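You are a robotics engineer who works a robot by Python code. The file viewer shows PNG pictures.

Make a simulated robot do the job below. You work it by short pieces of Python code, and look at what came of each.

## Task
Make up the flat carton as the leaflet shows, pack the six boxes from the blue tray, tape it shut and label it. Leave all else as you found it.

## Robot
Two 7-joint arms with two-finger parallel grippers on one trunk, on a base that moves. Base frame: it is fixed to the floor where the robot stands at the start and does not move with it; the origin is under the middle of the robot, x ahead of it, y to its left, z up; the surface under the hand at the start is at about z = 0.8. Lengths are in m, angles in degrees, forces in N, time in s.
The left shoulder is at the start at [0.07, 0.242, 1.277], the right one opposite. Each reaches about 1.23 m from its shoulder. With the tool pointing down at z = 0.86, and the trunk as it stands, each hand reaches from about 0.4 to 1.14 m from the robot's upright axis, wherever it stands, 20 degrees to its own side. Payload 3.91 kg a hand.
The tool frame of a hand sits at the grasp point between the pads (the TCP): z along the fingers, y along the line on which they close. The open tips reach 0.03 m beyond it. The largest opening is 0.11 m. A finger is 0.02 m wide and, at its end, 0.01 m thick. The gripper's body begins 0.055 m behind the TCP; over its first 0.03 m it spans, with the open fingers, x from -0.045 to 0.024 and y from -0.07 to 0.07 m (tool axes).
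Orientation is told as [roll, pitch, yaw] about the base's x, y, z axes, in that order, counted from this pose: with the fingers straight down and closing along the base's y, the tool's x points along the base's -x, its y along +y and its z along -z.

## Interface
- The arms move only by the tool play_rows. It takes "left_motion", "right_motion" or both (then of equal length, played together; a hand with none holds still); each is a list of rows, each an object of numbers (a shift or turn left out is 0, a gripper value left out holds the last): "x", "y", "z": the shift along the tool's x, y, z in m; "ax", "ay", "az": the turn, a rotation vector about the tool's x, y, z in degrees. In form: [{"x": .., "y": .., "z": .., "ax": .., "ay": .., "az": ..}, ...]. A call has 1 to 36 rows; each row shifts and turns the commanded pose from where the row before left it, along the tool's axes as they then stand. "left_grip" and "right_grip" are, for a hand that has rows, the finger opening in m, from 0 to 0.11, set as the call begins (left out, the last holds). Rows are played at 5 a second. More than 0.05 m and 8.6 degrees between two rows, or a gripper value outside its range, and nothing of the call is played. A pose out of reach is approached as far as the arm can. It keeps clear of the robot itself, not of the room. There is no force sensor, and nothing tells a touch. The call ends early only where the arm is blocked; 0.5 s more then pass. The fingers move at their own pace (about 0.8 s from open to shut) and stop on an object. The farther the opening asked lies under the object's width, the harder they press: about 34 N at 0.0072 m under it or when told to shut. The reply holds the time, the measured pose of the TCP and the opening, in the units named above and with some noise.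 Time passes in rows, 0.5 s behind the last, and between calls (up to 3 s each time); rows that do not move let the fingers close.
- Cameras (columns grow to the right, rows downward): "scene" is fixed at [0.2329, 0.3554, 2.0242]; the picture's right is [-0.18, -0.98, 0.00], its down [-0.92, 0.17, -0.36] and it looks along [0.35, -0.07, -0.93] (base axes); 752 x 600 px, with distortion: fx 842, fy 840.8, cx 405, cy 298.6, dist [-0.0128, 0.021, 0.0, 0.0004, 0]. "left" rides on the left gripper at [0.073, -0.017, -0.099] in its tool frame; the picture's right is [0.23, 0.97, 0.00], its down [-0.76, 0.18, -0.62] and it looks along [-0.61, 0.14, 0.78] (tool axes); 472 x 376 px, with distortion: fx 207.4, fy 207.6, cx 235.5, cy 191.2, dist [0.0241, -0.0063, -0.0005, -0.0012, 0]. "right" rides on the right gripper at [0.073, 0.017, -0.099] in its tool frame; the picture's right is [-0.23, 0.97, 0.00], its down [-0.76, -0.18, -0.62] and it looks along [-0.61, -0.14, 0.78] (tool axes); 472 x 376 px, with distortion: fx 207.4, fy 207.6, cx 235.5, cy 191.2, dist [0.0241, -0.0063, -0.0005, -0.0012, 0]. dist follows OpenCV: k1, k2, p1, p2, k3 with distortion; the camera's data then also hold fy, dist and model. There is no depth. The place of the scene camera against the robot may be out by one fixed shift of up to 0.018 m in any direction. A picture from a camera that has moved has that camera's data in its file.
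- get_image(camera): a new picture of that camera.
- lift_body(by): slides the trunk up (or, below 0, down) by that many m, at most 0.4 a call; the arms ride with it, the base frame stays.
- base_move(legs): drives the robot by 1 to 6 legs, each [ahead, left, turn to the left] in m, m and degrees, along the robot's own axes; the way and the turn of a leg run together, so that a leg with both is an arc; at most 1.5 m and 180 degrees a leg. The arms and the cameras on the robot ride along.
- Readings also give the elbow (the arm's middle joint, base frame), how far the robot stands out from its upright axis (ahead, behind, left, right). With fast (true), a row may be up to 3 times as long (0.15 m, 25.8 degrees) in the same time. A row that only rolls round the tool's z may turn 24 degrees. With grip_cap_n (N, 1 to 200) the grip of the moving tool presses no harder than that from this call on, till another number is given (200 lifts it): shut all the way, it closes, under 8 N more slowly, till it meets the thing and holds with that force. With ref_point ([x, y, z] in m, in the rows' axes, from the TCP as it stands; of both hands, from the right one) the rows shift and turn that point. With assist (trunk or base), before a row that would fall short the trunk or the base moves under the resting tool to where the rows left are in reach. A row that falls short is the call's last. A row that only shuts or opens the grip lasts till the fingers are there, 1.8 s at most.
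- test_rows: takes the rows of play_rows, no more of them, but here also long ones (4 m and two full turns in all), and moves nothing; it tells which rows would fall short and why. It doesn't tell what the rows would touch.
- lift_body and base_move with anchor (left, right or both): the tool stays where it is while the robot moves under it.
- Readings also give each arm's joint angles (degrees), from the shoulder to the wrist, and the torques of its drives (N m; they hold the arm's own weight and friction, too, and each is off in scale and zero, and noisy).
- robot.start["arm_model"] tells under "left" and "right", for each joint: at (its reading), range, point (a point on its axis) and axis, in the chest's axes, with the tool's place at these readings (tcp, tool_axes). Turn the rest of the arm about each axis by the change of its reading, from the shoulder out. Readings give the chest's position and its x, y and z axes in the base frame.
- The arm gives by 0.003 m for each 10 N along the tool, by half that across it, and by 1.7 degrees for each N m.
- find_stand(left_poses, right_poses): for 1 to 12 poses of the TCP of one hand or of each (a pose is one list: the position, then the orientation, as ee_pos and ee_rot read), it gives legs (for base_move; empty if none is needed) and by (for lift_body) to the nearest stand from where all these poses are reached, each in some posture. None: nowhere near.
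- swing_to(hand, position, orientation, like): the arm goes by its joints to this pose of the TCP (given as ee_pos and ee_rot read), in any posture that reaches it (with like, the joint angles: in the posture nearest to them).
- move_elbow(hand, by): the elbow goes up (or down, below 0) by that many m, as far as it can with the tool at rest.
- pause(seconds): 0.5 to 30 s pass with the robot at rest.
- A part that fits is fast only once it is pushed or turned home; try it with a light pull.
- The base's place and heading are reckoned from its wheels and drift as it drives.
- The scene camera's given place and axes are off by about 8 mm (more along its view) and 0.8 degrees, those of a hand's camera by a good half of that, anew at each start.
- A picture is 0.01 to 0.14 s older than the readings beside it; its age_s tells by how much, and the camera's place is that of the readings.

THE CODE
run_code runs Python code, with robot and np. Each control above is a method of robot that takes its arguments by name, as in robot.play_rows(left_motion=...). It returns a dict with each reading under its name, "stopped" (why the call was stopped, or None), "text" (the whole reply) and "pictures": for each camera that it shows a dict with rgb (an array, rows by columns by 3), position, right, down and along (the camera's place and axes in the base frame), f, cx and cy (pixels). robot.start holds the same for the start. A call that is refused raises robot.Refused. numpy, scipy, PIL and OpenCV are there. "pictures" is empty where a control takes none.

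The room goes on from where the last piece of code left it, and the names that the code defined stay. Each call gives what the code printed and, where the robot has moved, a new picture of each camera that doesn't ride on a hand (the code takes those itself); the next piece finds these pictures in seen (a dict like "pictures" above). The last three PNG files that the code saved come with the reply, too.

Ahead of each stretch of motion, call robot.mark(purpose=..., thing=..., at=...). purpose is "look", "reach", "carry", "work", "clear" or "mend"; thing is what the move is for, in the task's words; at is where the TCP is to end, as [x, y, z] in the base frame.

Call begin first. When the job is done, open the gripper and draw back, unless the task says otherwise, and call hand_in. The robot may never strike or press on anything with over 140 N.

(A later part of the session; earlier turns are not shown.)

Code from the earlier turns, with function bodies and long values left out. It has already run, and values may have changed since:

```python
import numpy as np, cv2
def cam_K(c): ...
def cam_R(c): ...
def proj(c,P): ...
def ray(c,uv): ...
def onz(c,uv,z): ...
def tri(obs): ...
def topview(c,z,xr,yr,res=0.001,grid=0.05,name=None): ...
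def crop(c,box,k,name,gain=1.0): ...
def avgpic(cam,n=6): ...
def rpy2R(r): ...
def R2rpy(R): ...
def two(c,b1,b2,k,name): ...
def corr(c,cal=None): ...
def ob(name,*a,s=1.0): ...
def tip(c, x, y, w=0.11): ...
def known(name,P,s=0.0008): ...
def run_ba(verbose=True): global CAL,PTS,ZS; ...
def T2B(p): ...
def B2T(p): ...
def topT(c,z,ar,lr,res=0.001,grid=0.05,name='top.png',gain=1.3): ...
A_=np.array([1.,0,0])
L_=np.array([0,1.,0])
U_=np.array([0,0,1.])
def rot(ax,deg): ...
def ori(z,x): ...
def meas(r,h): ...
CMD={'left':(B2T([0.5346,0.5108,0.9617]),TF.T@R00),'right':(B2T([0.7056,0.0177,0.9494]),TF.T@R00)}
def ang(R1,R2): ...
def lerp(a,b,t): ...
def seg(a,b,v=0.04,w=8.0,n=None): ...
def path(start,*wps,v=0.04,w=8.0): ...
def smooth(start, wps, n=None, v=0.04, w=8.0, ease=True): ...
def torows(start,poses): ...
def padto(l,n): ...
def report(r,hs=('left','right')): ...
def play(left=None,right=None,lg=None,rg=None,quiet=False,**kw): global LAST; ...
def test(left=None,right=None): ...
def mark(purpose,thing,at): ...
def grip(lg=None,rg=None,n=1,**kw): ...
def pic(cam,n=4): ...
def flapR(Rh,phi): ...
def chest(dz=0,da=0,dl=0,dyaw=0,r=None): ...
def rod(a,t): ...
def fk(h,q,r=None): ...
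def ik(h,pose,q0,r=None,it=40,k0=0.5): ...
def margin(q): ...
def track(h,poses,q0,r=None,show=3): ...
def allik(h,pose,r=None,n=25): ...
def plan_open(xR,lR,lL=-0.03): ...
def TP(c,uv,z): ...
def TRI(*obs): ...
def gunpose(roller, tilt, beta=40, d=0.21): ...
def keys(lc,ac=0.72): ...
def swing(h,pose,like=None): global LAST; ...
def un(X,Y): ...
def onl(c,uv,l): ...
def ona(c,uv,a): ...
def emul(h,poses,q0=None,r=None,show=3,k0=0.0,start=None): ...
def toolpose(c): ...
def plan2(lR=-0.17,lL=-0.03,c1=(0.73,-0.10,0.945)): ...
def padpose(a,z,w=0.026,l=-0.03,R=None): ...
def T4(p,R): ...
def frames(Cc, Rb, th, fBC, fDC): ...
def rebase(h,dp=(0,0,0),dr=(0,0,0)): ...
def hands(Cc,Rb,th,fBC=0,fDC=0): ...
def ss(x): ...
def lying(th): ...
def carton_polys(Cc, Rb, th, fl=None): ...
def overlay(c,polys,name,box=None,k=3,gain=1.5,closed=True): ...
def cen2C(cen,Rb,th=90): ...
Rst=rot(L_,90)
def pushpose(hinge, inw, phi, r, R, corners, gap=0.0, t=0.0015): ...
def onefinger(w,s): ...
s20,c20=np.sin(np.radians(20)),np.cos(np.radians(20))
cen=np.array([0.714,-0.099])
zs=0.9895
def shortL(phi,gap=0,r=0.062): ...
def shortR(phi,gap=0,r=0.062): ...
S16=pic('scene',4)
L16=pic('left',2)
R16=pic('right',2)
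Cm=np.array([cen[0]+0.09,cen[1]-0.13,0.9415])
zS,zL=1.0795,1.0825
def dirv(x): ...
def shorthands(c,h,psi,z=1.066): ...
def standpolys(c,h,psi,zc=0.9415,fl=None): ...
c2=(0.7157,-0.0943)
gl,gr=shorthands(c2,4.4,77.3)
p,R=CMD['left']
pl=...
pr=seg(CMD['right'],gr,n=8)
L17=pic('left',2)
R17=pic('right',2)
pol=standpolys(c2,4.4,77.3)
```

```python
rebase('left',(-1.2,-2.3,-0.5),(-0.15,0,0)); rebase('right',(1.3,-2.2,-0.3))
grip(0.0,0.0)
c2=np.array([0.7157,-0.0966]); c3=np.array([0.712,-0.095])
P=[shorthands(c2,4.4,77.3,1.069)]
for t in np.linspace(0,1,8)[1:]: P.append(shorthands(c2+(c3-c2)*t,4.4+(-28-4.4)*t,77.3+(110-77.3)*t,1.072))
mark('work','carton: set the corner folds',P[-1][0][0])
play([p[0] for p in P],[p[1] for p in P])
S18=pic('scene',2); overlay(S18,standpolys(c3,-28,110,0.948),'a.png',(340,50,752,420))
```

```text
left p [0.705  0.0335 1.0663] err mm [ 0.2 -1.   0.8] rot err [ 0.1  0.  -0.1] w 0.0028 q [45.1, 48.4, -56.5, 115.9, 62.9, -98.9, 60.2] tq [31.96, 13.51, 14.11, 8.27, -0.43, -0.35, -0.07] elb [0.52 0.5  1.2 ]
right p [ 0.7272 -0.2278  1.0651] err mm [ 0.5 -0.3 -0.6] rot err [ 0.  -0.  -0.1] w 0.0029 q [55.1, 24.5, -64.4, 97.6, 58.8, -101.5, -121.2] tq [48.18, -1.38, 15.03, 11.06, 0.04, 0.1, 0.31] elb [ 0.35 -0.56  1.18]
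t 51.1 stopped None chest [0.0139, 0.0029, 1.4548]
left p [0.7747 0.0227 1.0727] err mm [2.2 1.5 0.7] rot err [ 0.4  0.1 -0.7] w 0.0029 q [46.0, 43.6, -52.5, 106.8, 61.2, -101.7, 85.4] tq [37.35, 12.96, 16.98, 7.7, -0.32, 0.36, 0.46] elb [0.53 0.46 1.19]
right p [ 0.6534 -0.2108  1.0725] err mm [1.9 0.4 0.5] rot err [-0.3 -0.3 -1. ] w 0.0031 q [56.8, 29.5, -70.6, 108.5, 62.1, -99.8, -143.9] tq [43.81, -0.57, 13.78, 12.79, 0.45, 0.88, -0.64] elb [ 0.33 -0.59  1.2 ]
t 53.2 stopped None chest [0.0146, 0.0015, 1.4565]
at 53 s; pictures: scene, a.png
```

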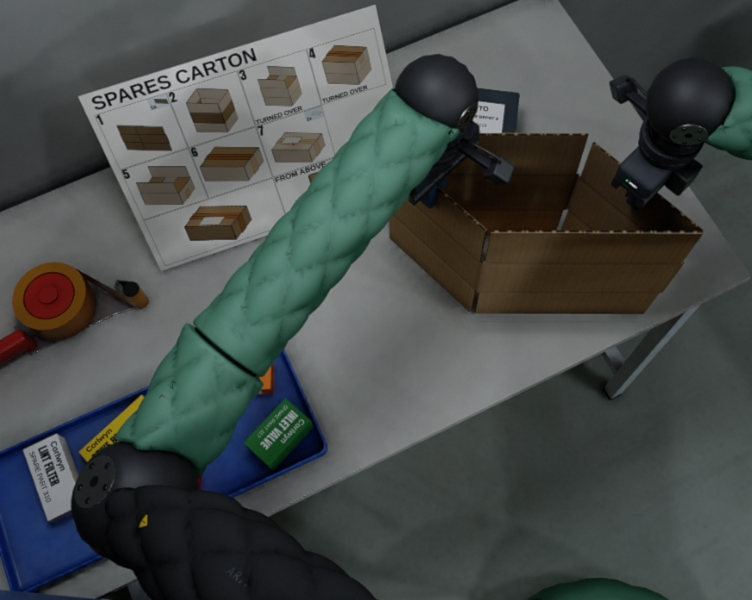

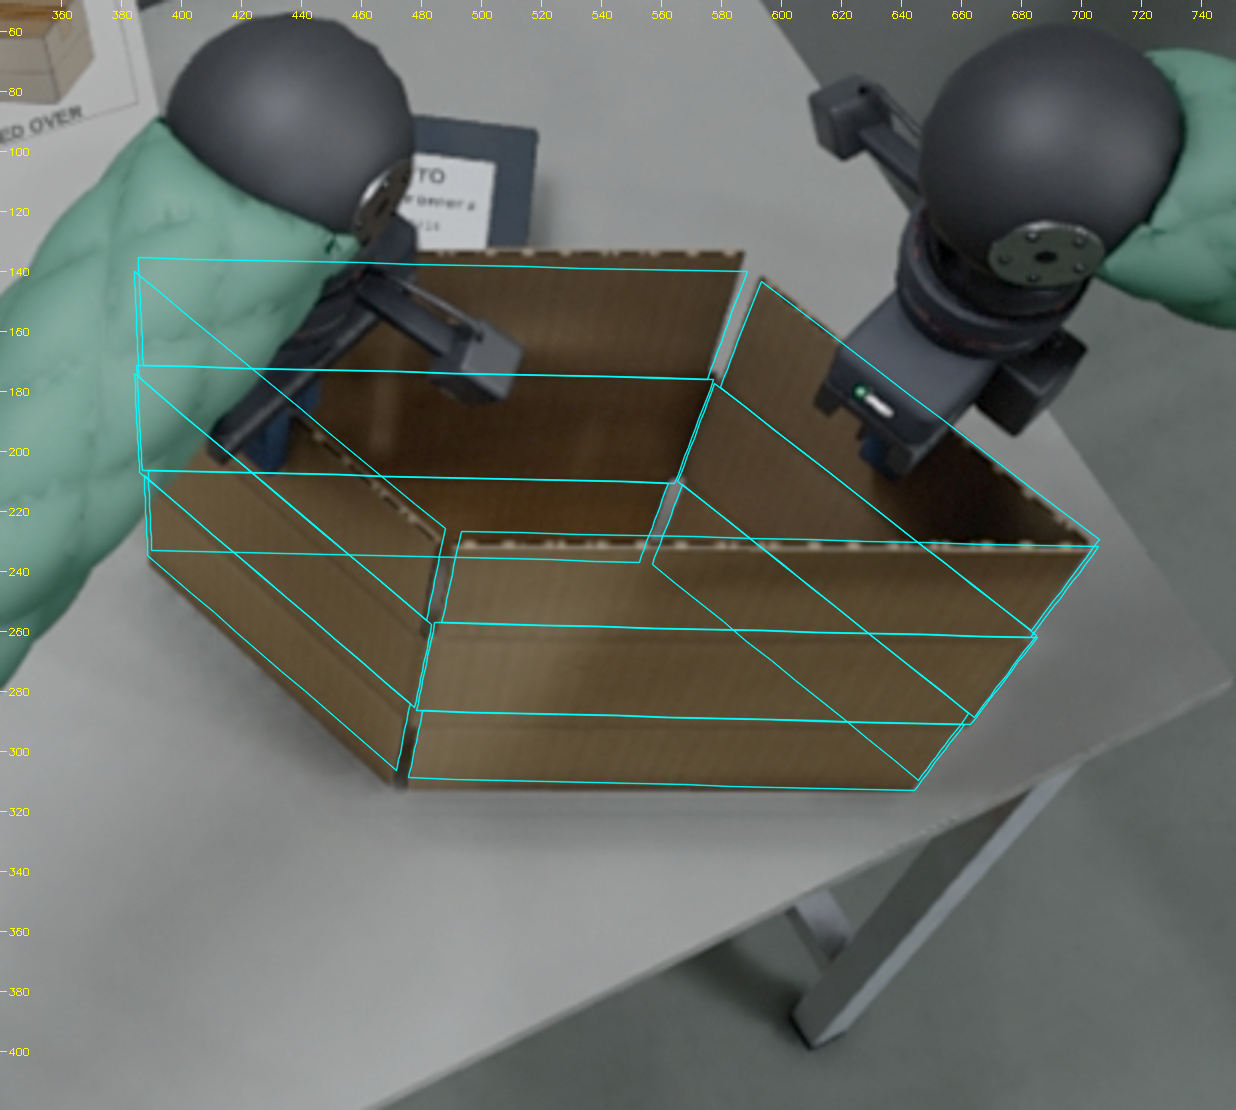

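```python
P=[shorthands(c3,-28*(1-t),110+(90.5-110)*t,1.072-0.0065*ss((t-0.6)/0.4)) for t in np.linspace(0,1,8)[1:]]
play([p[0] for p in P],[p[1] for p in P])
```

```text
left p [0.7128 0.0375 1.0677] err mm [0.8 1.  2.2] rot err [0.4 0.  0.3] w 0.0025 q [43.9, 47.8, -54.7, 115.1, 62.0, -100.1, 72.4] tq [31.63, 13.59, 14.56, 8.15, -0.3, -0.19, 0.01] elb [0.52 0.5  1.2 ]
right p [ 0.7123 -0.2258  1.0675] err mm [0.3 0.7 2. ] rot err [-0.2 -0.2 -0.1] w 0.003 q [56.8, 26.4, -67.8, 99.9, 61.0, -99.6, -131.8] tq [47.28, -0.71, 15.14, 11.29, 0.02, 0.4, 0.52] elb [ 0.35 -0.57  1.19]
t 55.1 stopped None chest [0.0142, 0.0035, 1.4553]
at 55 s; pictures: scene
```

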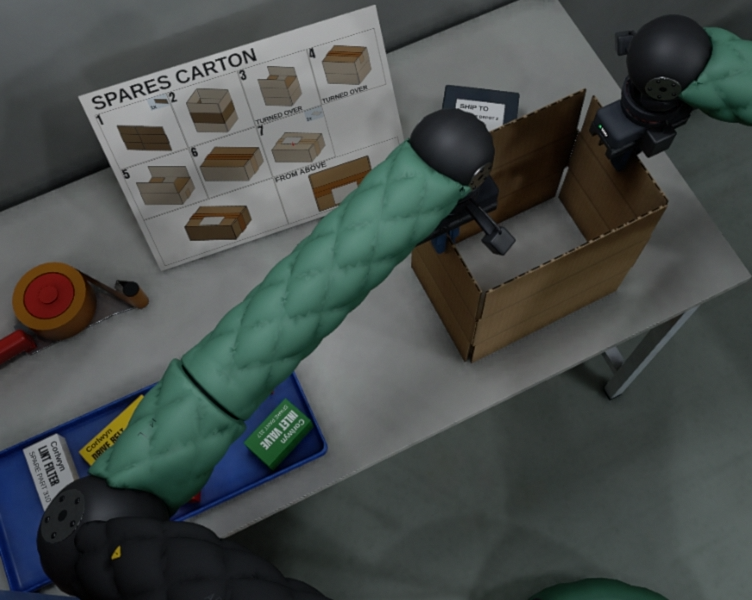

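```python
rebase('left',(0.6,0.8,0.8),(0.3,0,0)); rebase('right',(0.5,0.5,0.8))
RLs=ori([-0.17,-s20,-c20],-A_); RRs=ori([0.17,s20,-c20],A_)
cen=np.array([0.7125,-0.094])
def shortL(phi,gap=0,r=0.064): return pushpose([cen[0],cen[1]+0.1315,zs],-L_,phi,r,RLs,onefinger(0.04,1),gap)
def shortR(phi,gap=0,r=0.064): return pushpose([cen[0],cen[1]-0.1315,zs],L_,phi,r,RRs,onefinger(0.04,1),gap)
mark('reach','carton: short bottom flaps',shortL(0,0.008)[0])
play([CMD['left']]*2+seg(CMD['left'],shortL(0,0.008),n=4),[CMD['right']]*2+seg(CMD['right'],shortR(0,0.008),n=4),0.04,0.04)
S19=pic('scene',4); L19=pic('left',2); R19=pic('right',2); pol=standpolys(cen,0,90)
overlay(S19,pol,'a.png',(380,60,752,420)); overlay(L19,pol,'b.png',k=2); overlay(R19,pol,'c.png',k=2)
```

```text
left p [0.7177 0.0401 1.0889] err mm [ 0.2  1.2 -0.4] rot err [-0.1 -0.1  0.3] w 0.0396 q [38.7, 50.9, -45.6, 112.6, 79.8, -87.2, 62.8] tq [30.19, 18.76, 14.84, 8.39, -0.09, -0.33, -0.06] elb [0.49 0.53 1.19]
right p [ 0.707  -0.2271  1.0885] err mm [-0.4 -0.3 -0.8] rot err [ 0.1 -0.2 -0.2] w 0.0397 q [49.8, 31.4, -58.4, 105.2, 65.7, -83.3, -134.2] tq [45.89, 0.7, 13.45, 13.18, -0.07, 0.45, 0.27] elb [ 0.29 -0.6   1.16]
t 57.2 stopped None chest [0.0126, 0.0024, 1.4585]
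at 57 s; pictures: scene, a.png, b.png, c.png
```

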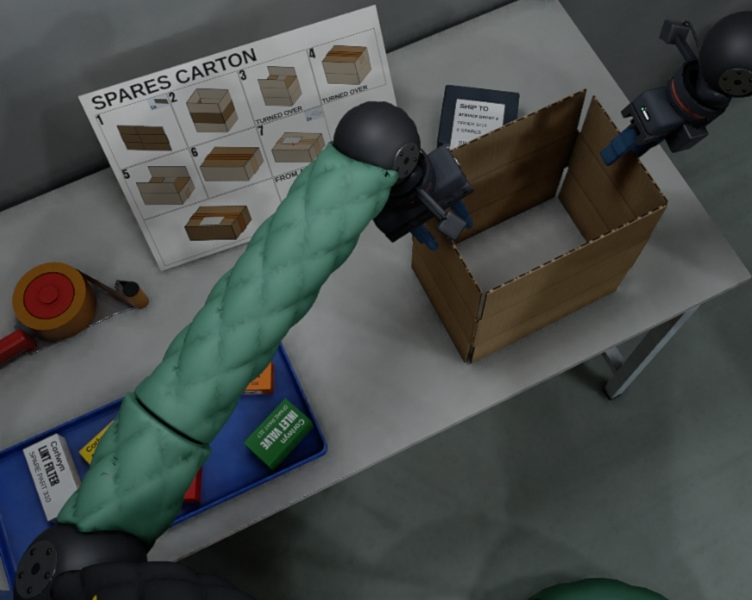

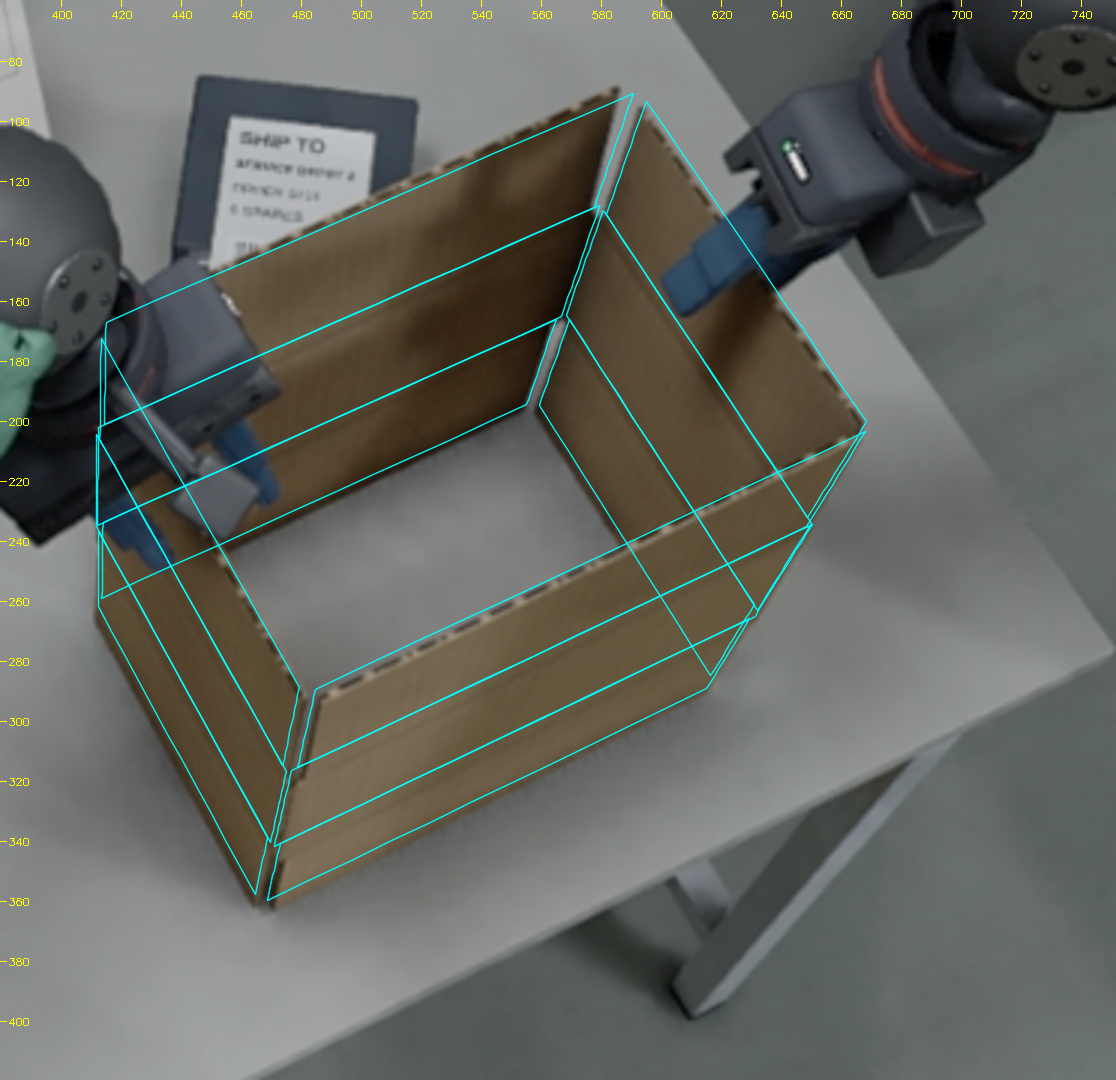

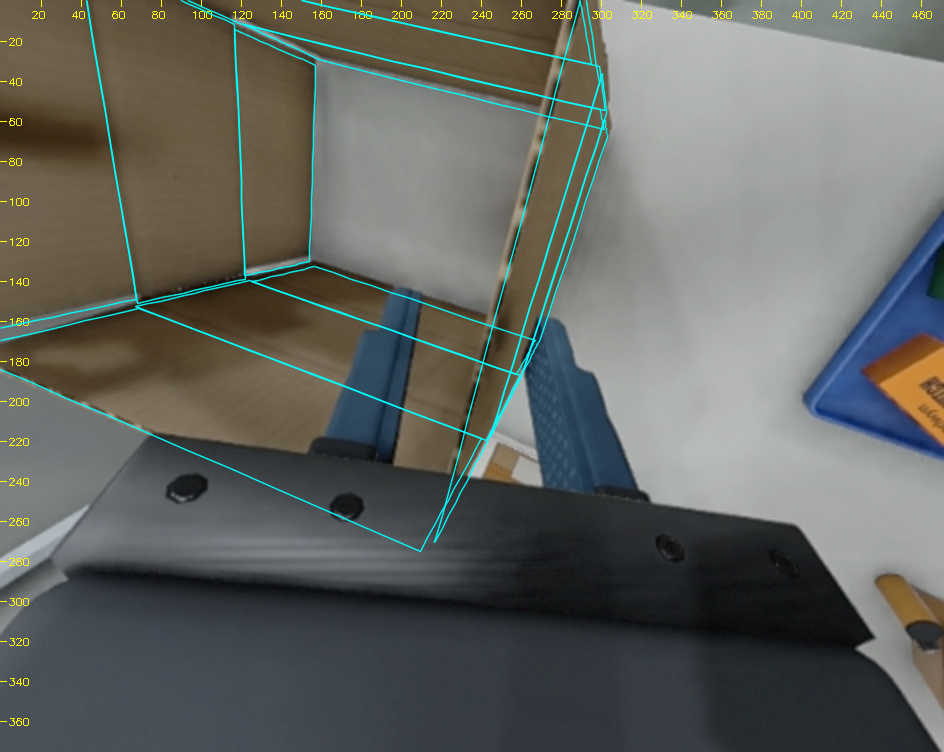

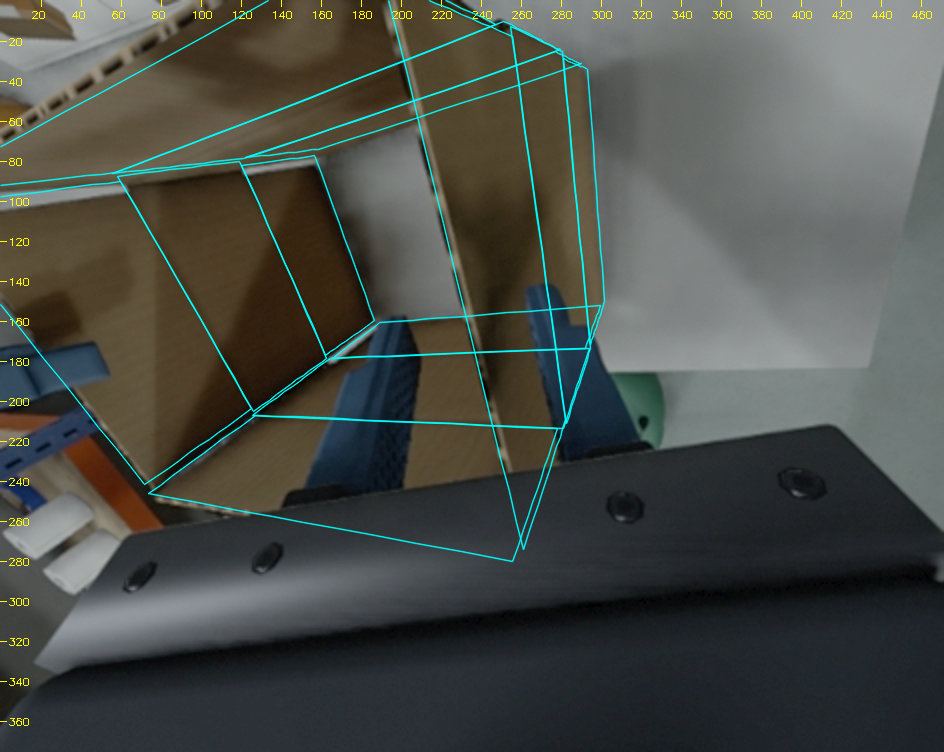

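```python
mark('work','carton: fold the short bottom flaps',shortL(130)[0])
ph=[0,10,22,35,48,60]
play([shortL(x) for x in ph],[shortR(x) for x in ph])
S20=pic('scene',4); L20=pic('left',2); R20=pic('right',2); pol=standpolys(cen,0,90,fl={'AB':(60,0),'DC':(60,0)})
overlay(S20,pol,'a.png',(380,60,752,420)); overlay(L20,pol,'b.png',k=2); overlay(R20,pol,'c.png',k=2)
```

```text
left p [ 0.7186 -0.0284  1.063 ] err mm [ 1.1 -0.3  2.5] rot err [ 0.3 -0.1  0.3] w 0.0403 q [40.4, 43.9, -48.9, 109.5, 75.0, -87.7, 65.7] tq [30.54, 12.04, 11.83, 10.07, 0.12, 0.63, -0.15] elb [0.51 0.47 1.16]
right p [ 0.7068 -0.1599  1.0626] err mm [-0.7  0.   2.1] rot err [-0.3 -0.2 -0.2] w 0.0402 q [49.1, 26.3, -61.8, 104.2, 61.0, -82.4, -130.1] tq [42.29, -1.77, 12.37, 13.45, 0.46, 0.73, 0.28] elb [ 0.31 -0.57  1.15]
t 58.8 stopped None chest [0.0129, 0.0025, 1.4586]
at 59 s; pictures: scene, a.png, b.png, c.png
```

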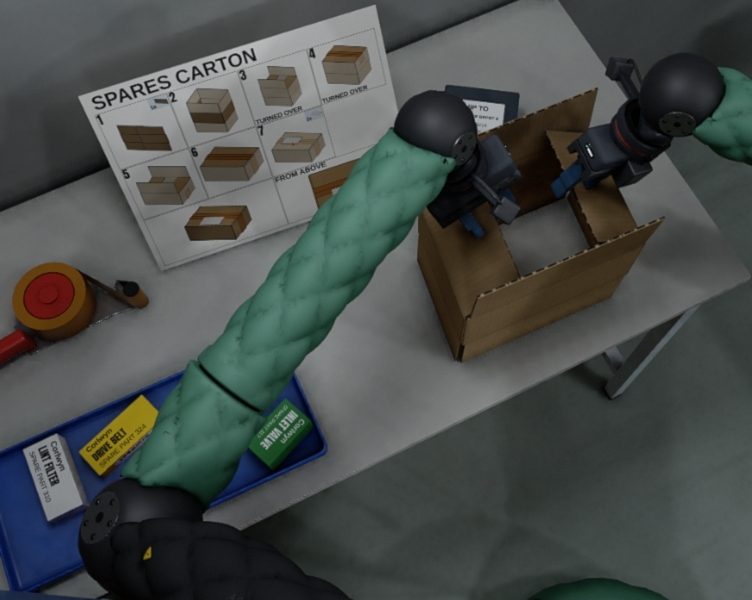

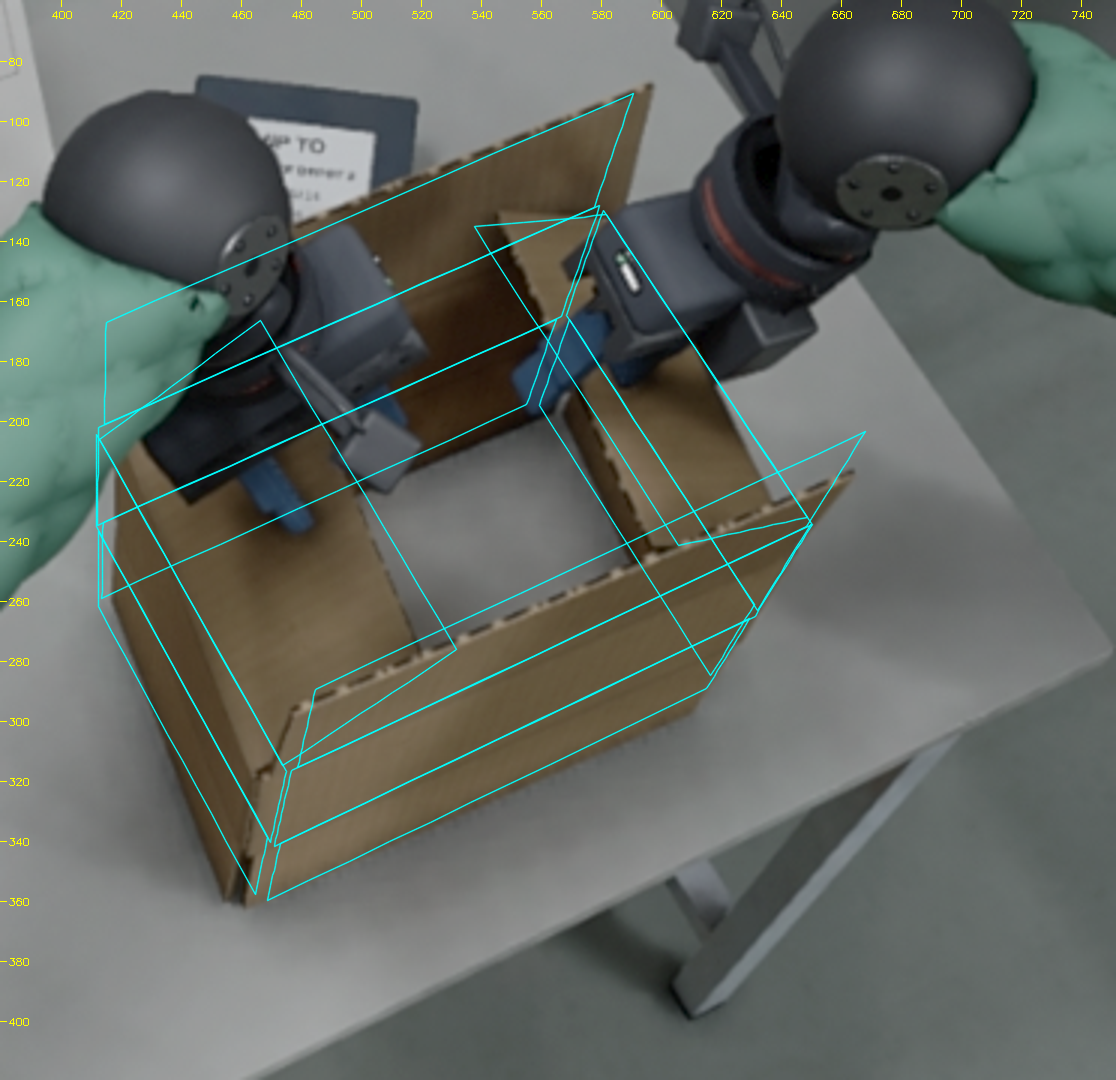

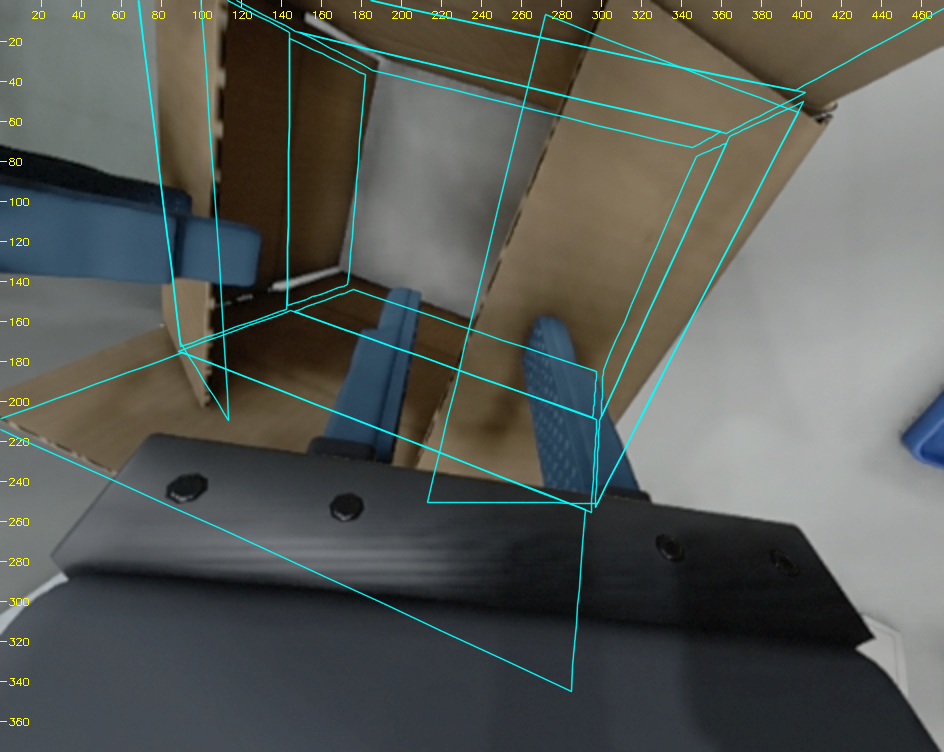

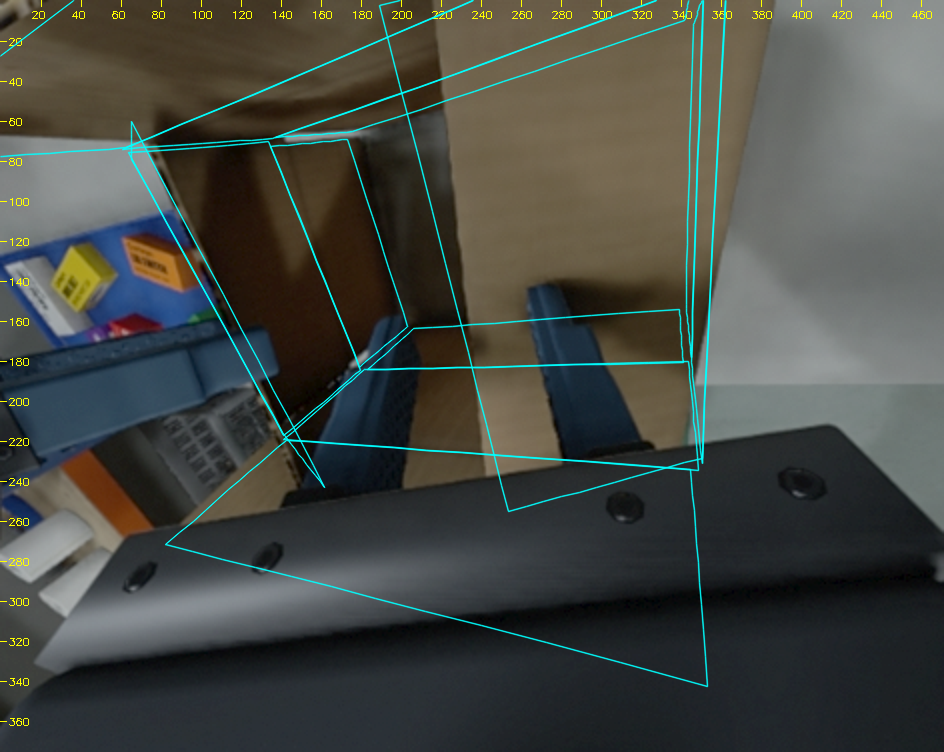

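```python
print('floor',TP(S20,[(462,361),(610,297),(417,262),(567,197)],0.8005).round(4))
print('floor before',TP(S19,[(470,362),(615,290),(411,266),(557,195)],0.8005).round(4))
print('top',TP(S20,[(478,297),(664,217),(596.5,88.5)],1.082).round(4))
print('A crease',TRI((S20,(466,318)),(L20,(411,57))))
print('DC far corner',TRI((S20,(545,130.5)),(L20,(102,202))))
print('DC crease L',TP(L20,[(81,161)],0.9905).round(4),'R',TP(R20,[(385,2),(345,205)],0.991).round(4))
print('AB crease L',TP(L20,[(413,58),(308,212)],0.991).round(4))
```

```text
floor [[ 0.6232  0.0426  0.8005]
 [ 0.613  -0.2074  0.8005]
 [ 0.7964  0.0304  0.8005]
 [ 0.7911 -0.2357  0.8005]]
floor before [[ 0.6166  0.0327  0.8005]
 [ 0.6194 -0.2203  0.8005]
 [ 0.7945  0.0418  0.8005]
 [ 0.8014 -0.2232  0.8005]]
top [[ 0.6157  0.0445  1.082 ]
 [ 0.6073 -0.2069  1.082 ]
 [ 0.8032 -0.2297  1.082 ]]
A crease (array([0.62542999, 0.04666685, 0.98660969]), [array([1.1, 0.4]), array([0.7, 2.3])])
DC far corner (array([ 0.80022345, -0.162411  ,  1.03204002]), [array([1.5, 0.7]), array([1.1, 2.1])])
DC crease L [[ 0.7901 -0.2352  0.9905]] R [[ 0.779  -0.2358  0.991 ]
 [ 0.6515 -0.2207  0.991 ]]
AB crease L [[0.6255 0.0457 0.991 ]
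 [0.7521 0.0295 0.991 ]]
at 59 s; pictures: none, as the robot has not moved
```

```python
ph=[70,79,87,94,100]
play([shortL(x) for x in ph],[shortR(x) for x in ph])
S21=pic('scene',4); L21=pic('left',2); R21=pic('right',2)
crop(S21,(380,60,752,420),3,'a.png',1.5); crop(L21,(0,0,472,376),2,'b.png',1.5); crop(R21,(0,0,472,376),2,'c.png',1.5)
```

```text
left p [ 0.7193 -0.0398  1.021 ] err mm [ 1.7 -1.5  2.2] rot err [-0.  -0.1  0.1] w 0.0394 q [38.5, 42.3, -50.3, 106.8, 72.3, -84.9, 63.8] tq [29.57, 14.62, 11.74, 9.93, 0.06, -0.75, 0.02] elb [0.5  0.46 1.14]
right p [ 0.7085 -0.1488  1.0236] err mm [1.1 0.9 4.8] rot err [-0.2 -0.1 -0.2] w 0.0397 q [47.4, 25.4, -63.3, 102.1, 59.0, -79.8, -130.8] tq [40.94, 0.78, 11.92, 12.64, -0.32, 0.69, 0.4] elb [ 0.31 -0.55  1.13]
t 60.3 stopped None chest [0.0131, 0.0017, 1.4564]
at 60 s; pictures: scene, a.png, b.png, c.png
```

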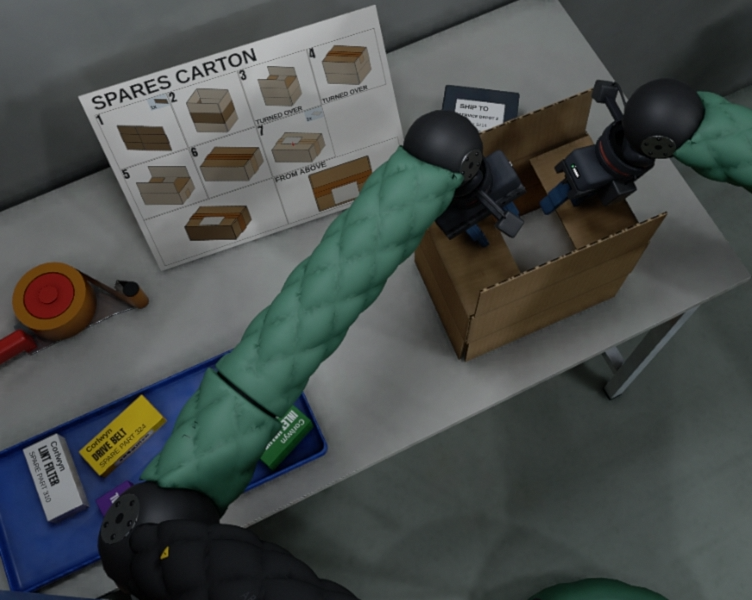

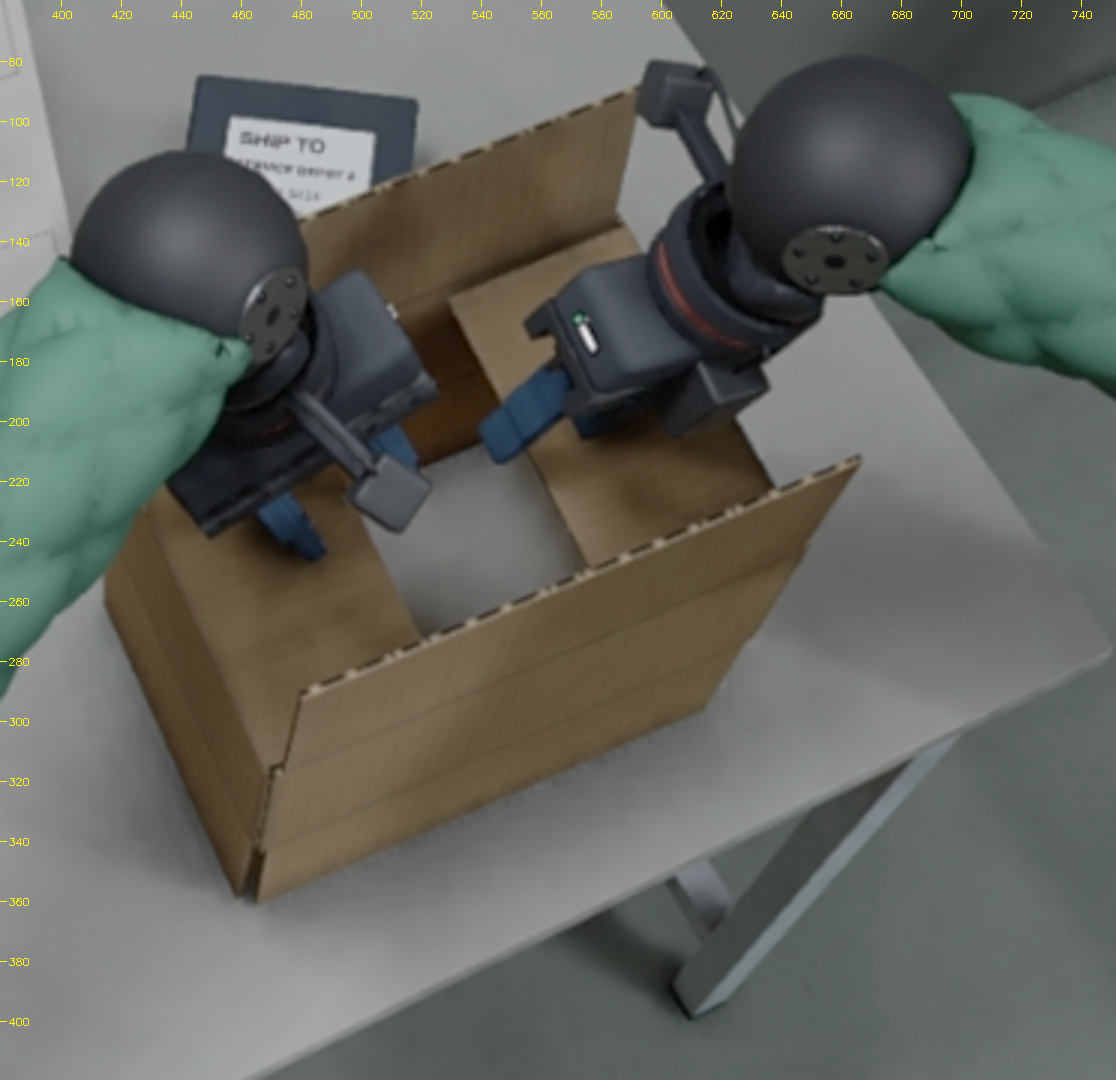

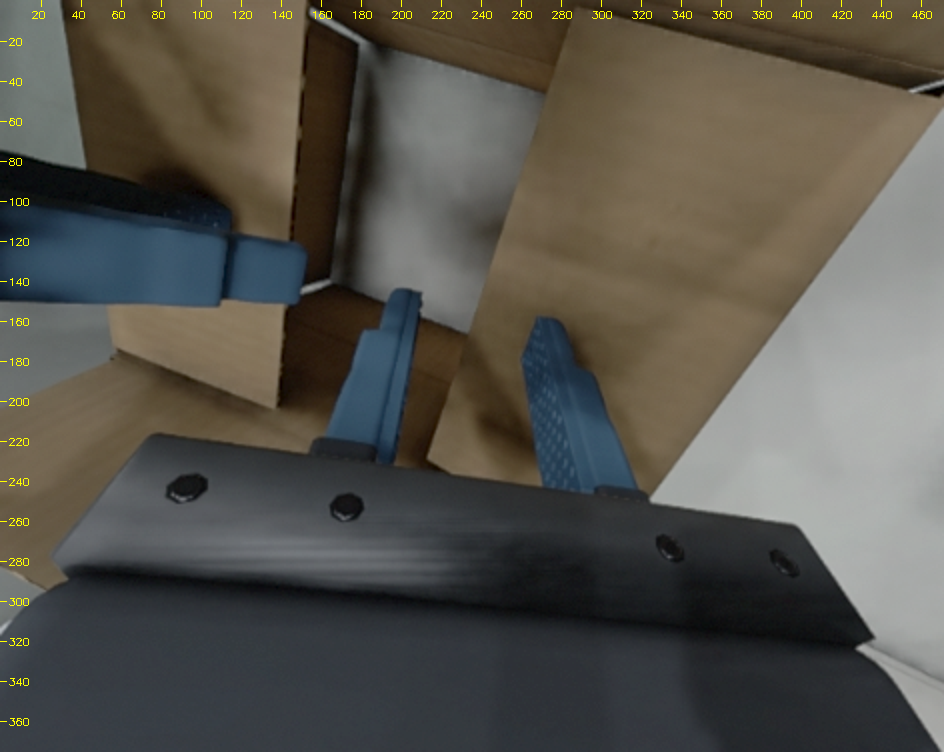

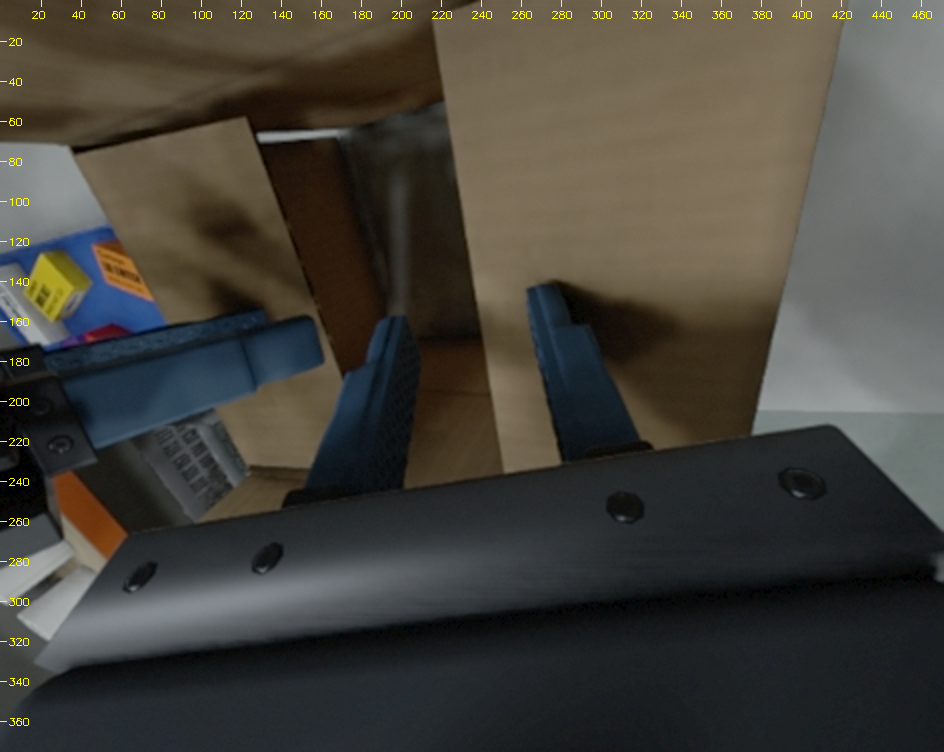

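```python
print('DC free far',TRI((S21,(529.5,159.5)),(L21,(138,203))))
print('DC hinge far',TRI((S21,(587,135)),(L21,(57,174))))
print('AB free far',TRI((R21,(122,58)),(L21,(213,228))))
print('AB hinge far',TP(R21,[(37,76)],0.991),'AB free near',TRI((R21,(180,250)),(L21,(287,3))))
print('floor',TP(S21,[(465.5,360.5),(614,295.5),(414,261)],0.8005).round(4))
print('top',TP(S21,[(480,290.5),(666,212),(592,89)],1.082).round(4))
crop(L21,(30,130,240,260),6,'b.png',1.5); crop(S21,(500,80,680,260),6,'a.png',1.6)
```

```text
DC free far (array([ 0.79798878, -0.14572903,  0.97385995]), [array([1.1, 0.3]), array([0.9, 1.2])])
DC hinge far (array([ 0.78897056, -0.22968319,  0.98928158]), [array([0.9, 0.7]), array([0.4, 1.6])])
AB free far (array([ 0.79158428, -0.06087379,  0.97521803]), [array([2.1, 1.6]), array([-0. ,  1.6])])
AB hinge far [[0.79865594 0.02046054 0.991     ]] AB free near (array([ 0.6200908 , -0.04718906,  0.99363154]), [array([-2.4, -4. ]), array([ -2.7, -12.9])])
floor [[ 0.6216  0.0376  0.8005]
 [ 0.6124 -0.2142  0.8005]
 [ 0.8     0.0338  0.8005]]
top [[ 0.6219  0.0385  1.082 ]
 [ 0.612  -0.2128  1.082 ]
 [ 0.8052 -0.2241  1.082 ]]
at 60 s; pictures: b.png, a.png
```

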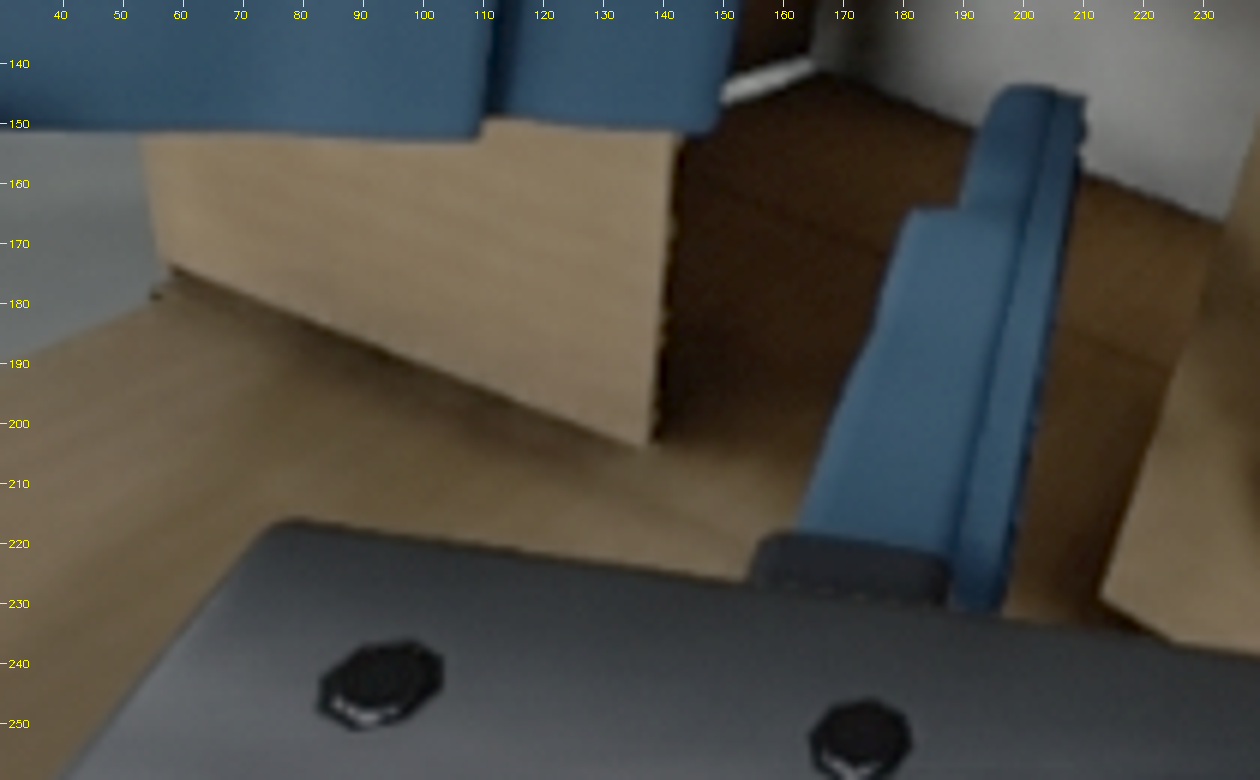

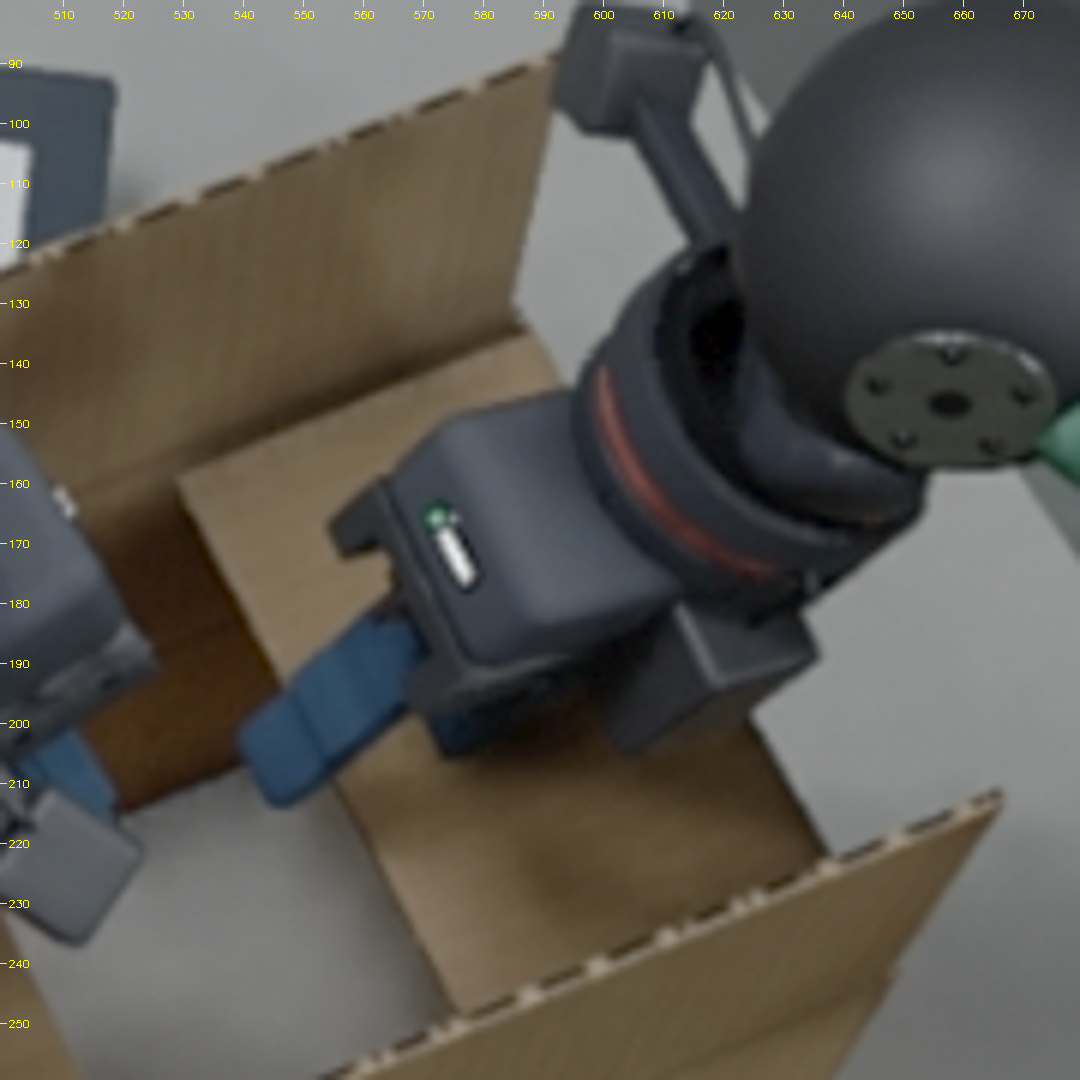

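```python
ph=[104,108]
play([shortL(x) for x in ph],[shortR(x) for x in ph])
```

```text
left p [ 0.7181 -0.0387  1.0135] err mm [ 0.5 -1.8  3.3] rot err [-0.  -0.2  0.1] w 0.0392 q [38.1, 42.3, -50.4, 106.3, 72.0, -84.3, 63.3] tq [30.51, 14.33, 11.58, 10.13, 0.02, -0.45, -0.08] elb [0.49 0.47 1.14]
right p [ 0.7066 -0.1498  1.0145] err mm [-0.9  1.3  4.3] rot err [-0.2 -0.1 -0.2] w 0.0396 q [47.0, 25.5, -63.5, 101.5, 58.8, -79.1, -131.4] tq [40.07, 1.38, 12.48, 10.08, -0.4, 0.46, 0.28] elb [ 0.3  -0.55  1.13]
t 61.1 stopped None chest [0.0115, 0.0023, 1.457]
at 61 s; pictures: scene
```

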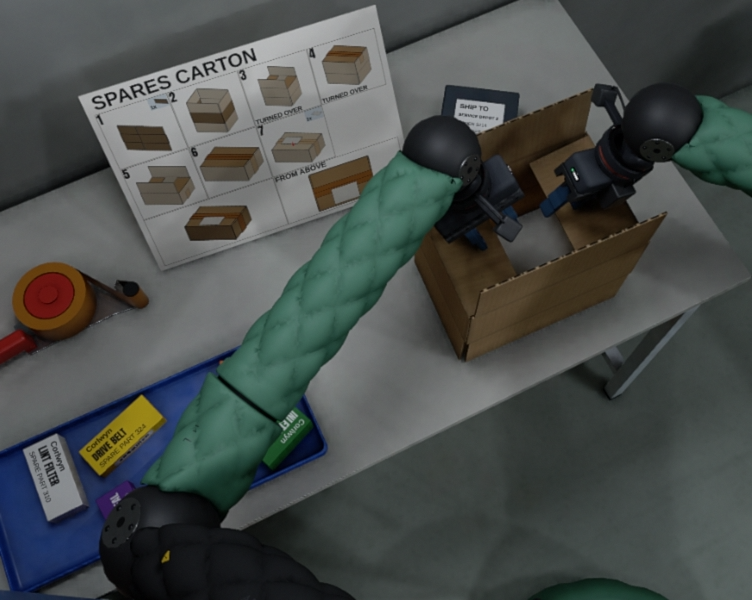

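```python
ph=[116,124,131,136]
play([shortL(x,r=0.066) for x in ph],[shortR(x,r=0.066) for x in ph])
mark('clear','carton: short bottom flaps',shortL(70)[0])
ph=[128,112,95,80,68]
play([shortL(x,r=0.066) for x in ph],[shortR(x,r=0.066) for x in ph])
S22=pic('scene',4); L22=pic('left',2); R22=pic('right',2)
crop(S22,(380,60,752,420),3,'a.png',1.5); crop(L22,(0,0,472,376),2,'b.png',1.5); crop(R22,(0,0,472,376),2,'c.png',1.5)
```

```text
left p [ 0.7172 -0.0242  0.9843] err mm [-0.3 -0.1  2.7] rot err [-0.1 -0.1  0.1] w 0.0392 q [36.1, 43.1, -50.6, 105.3, 71.3, -82.2, 61.2] tq [28.79, 17.07, 12.48, 10.0, -0.08, -0.62, -0.07] elb [0.49 0.47 1.14]
right p [ 0.7092 -0.1633  0.984 ] err mm [1.7 0.5 2.4] rot err [ 0.  -0.2  0. ] w 0.0393 q [45.6, 26.2, -64.1, 99.7, 58.3, -76.5, -133.6] tq [39.45, 0.94, 12.63, 11.56, -0.2, 0.51, 0.17] elb [ 0.29 -0.56  1.12]
t 62.4 stopped None chest [0.0119, 0.002, 1.457]
left p [ 0.7169 -0.035   1.0539] err mm [-0.6 -0.5  0.9] rot err [-0.  -0.1  0.2] w 0.0399 q [40.1, 43.3, -49.5, 108.9, 74.3, -86.7, 65.6] tq [32.74, 14.09, 14.24, 9.56, -0.06, -0.35, -0.25] elb [0.51 0.47 1.16]
right p [ 0.7062 -0.1536  1.0535] err mm [-1.3 -0.   0.5] rot err [ 0.1 -0.2  0. ] w 0.0398 q [48.6, 25.9, -62.1, 103.9, 60.5, -81.7, -130.1] tq [42.94, -0.54, 14.1, 12.27, -0.07, 0.53, 0.13] elb [ 0.31 -0.56  1.14]
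t 64.0 stopped None chest [0.0131, 0.0018, 1.4555]
at 64 s; pictures: scene, a.png, b.png, c.png
```

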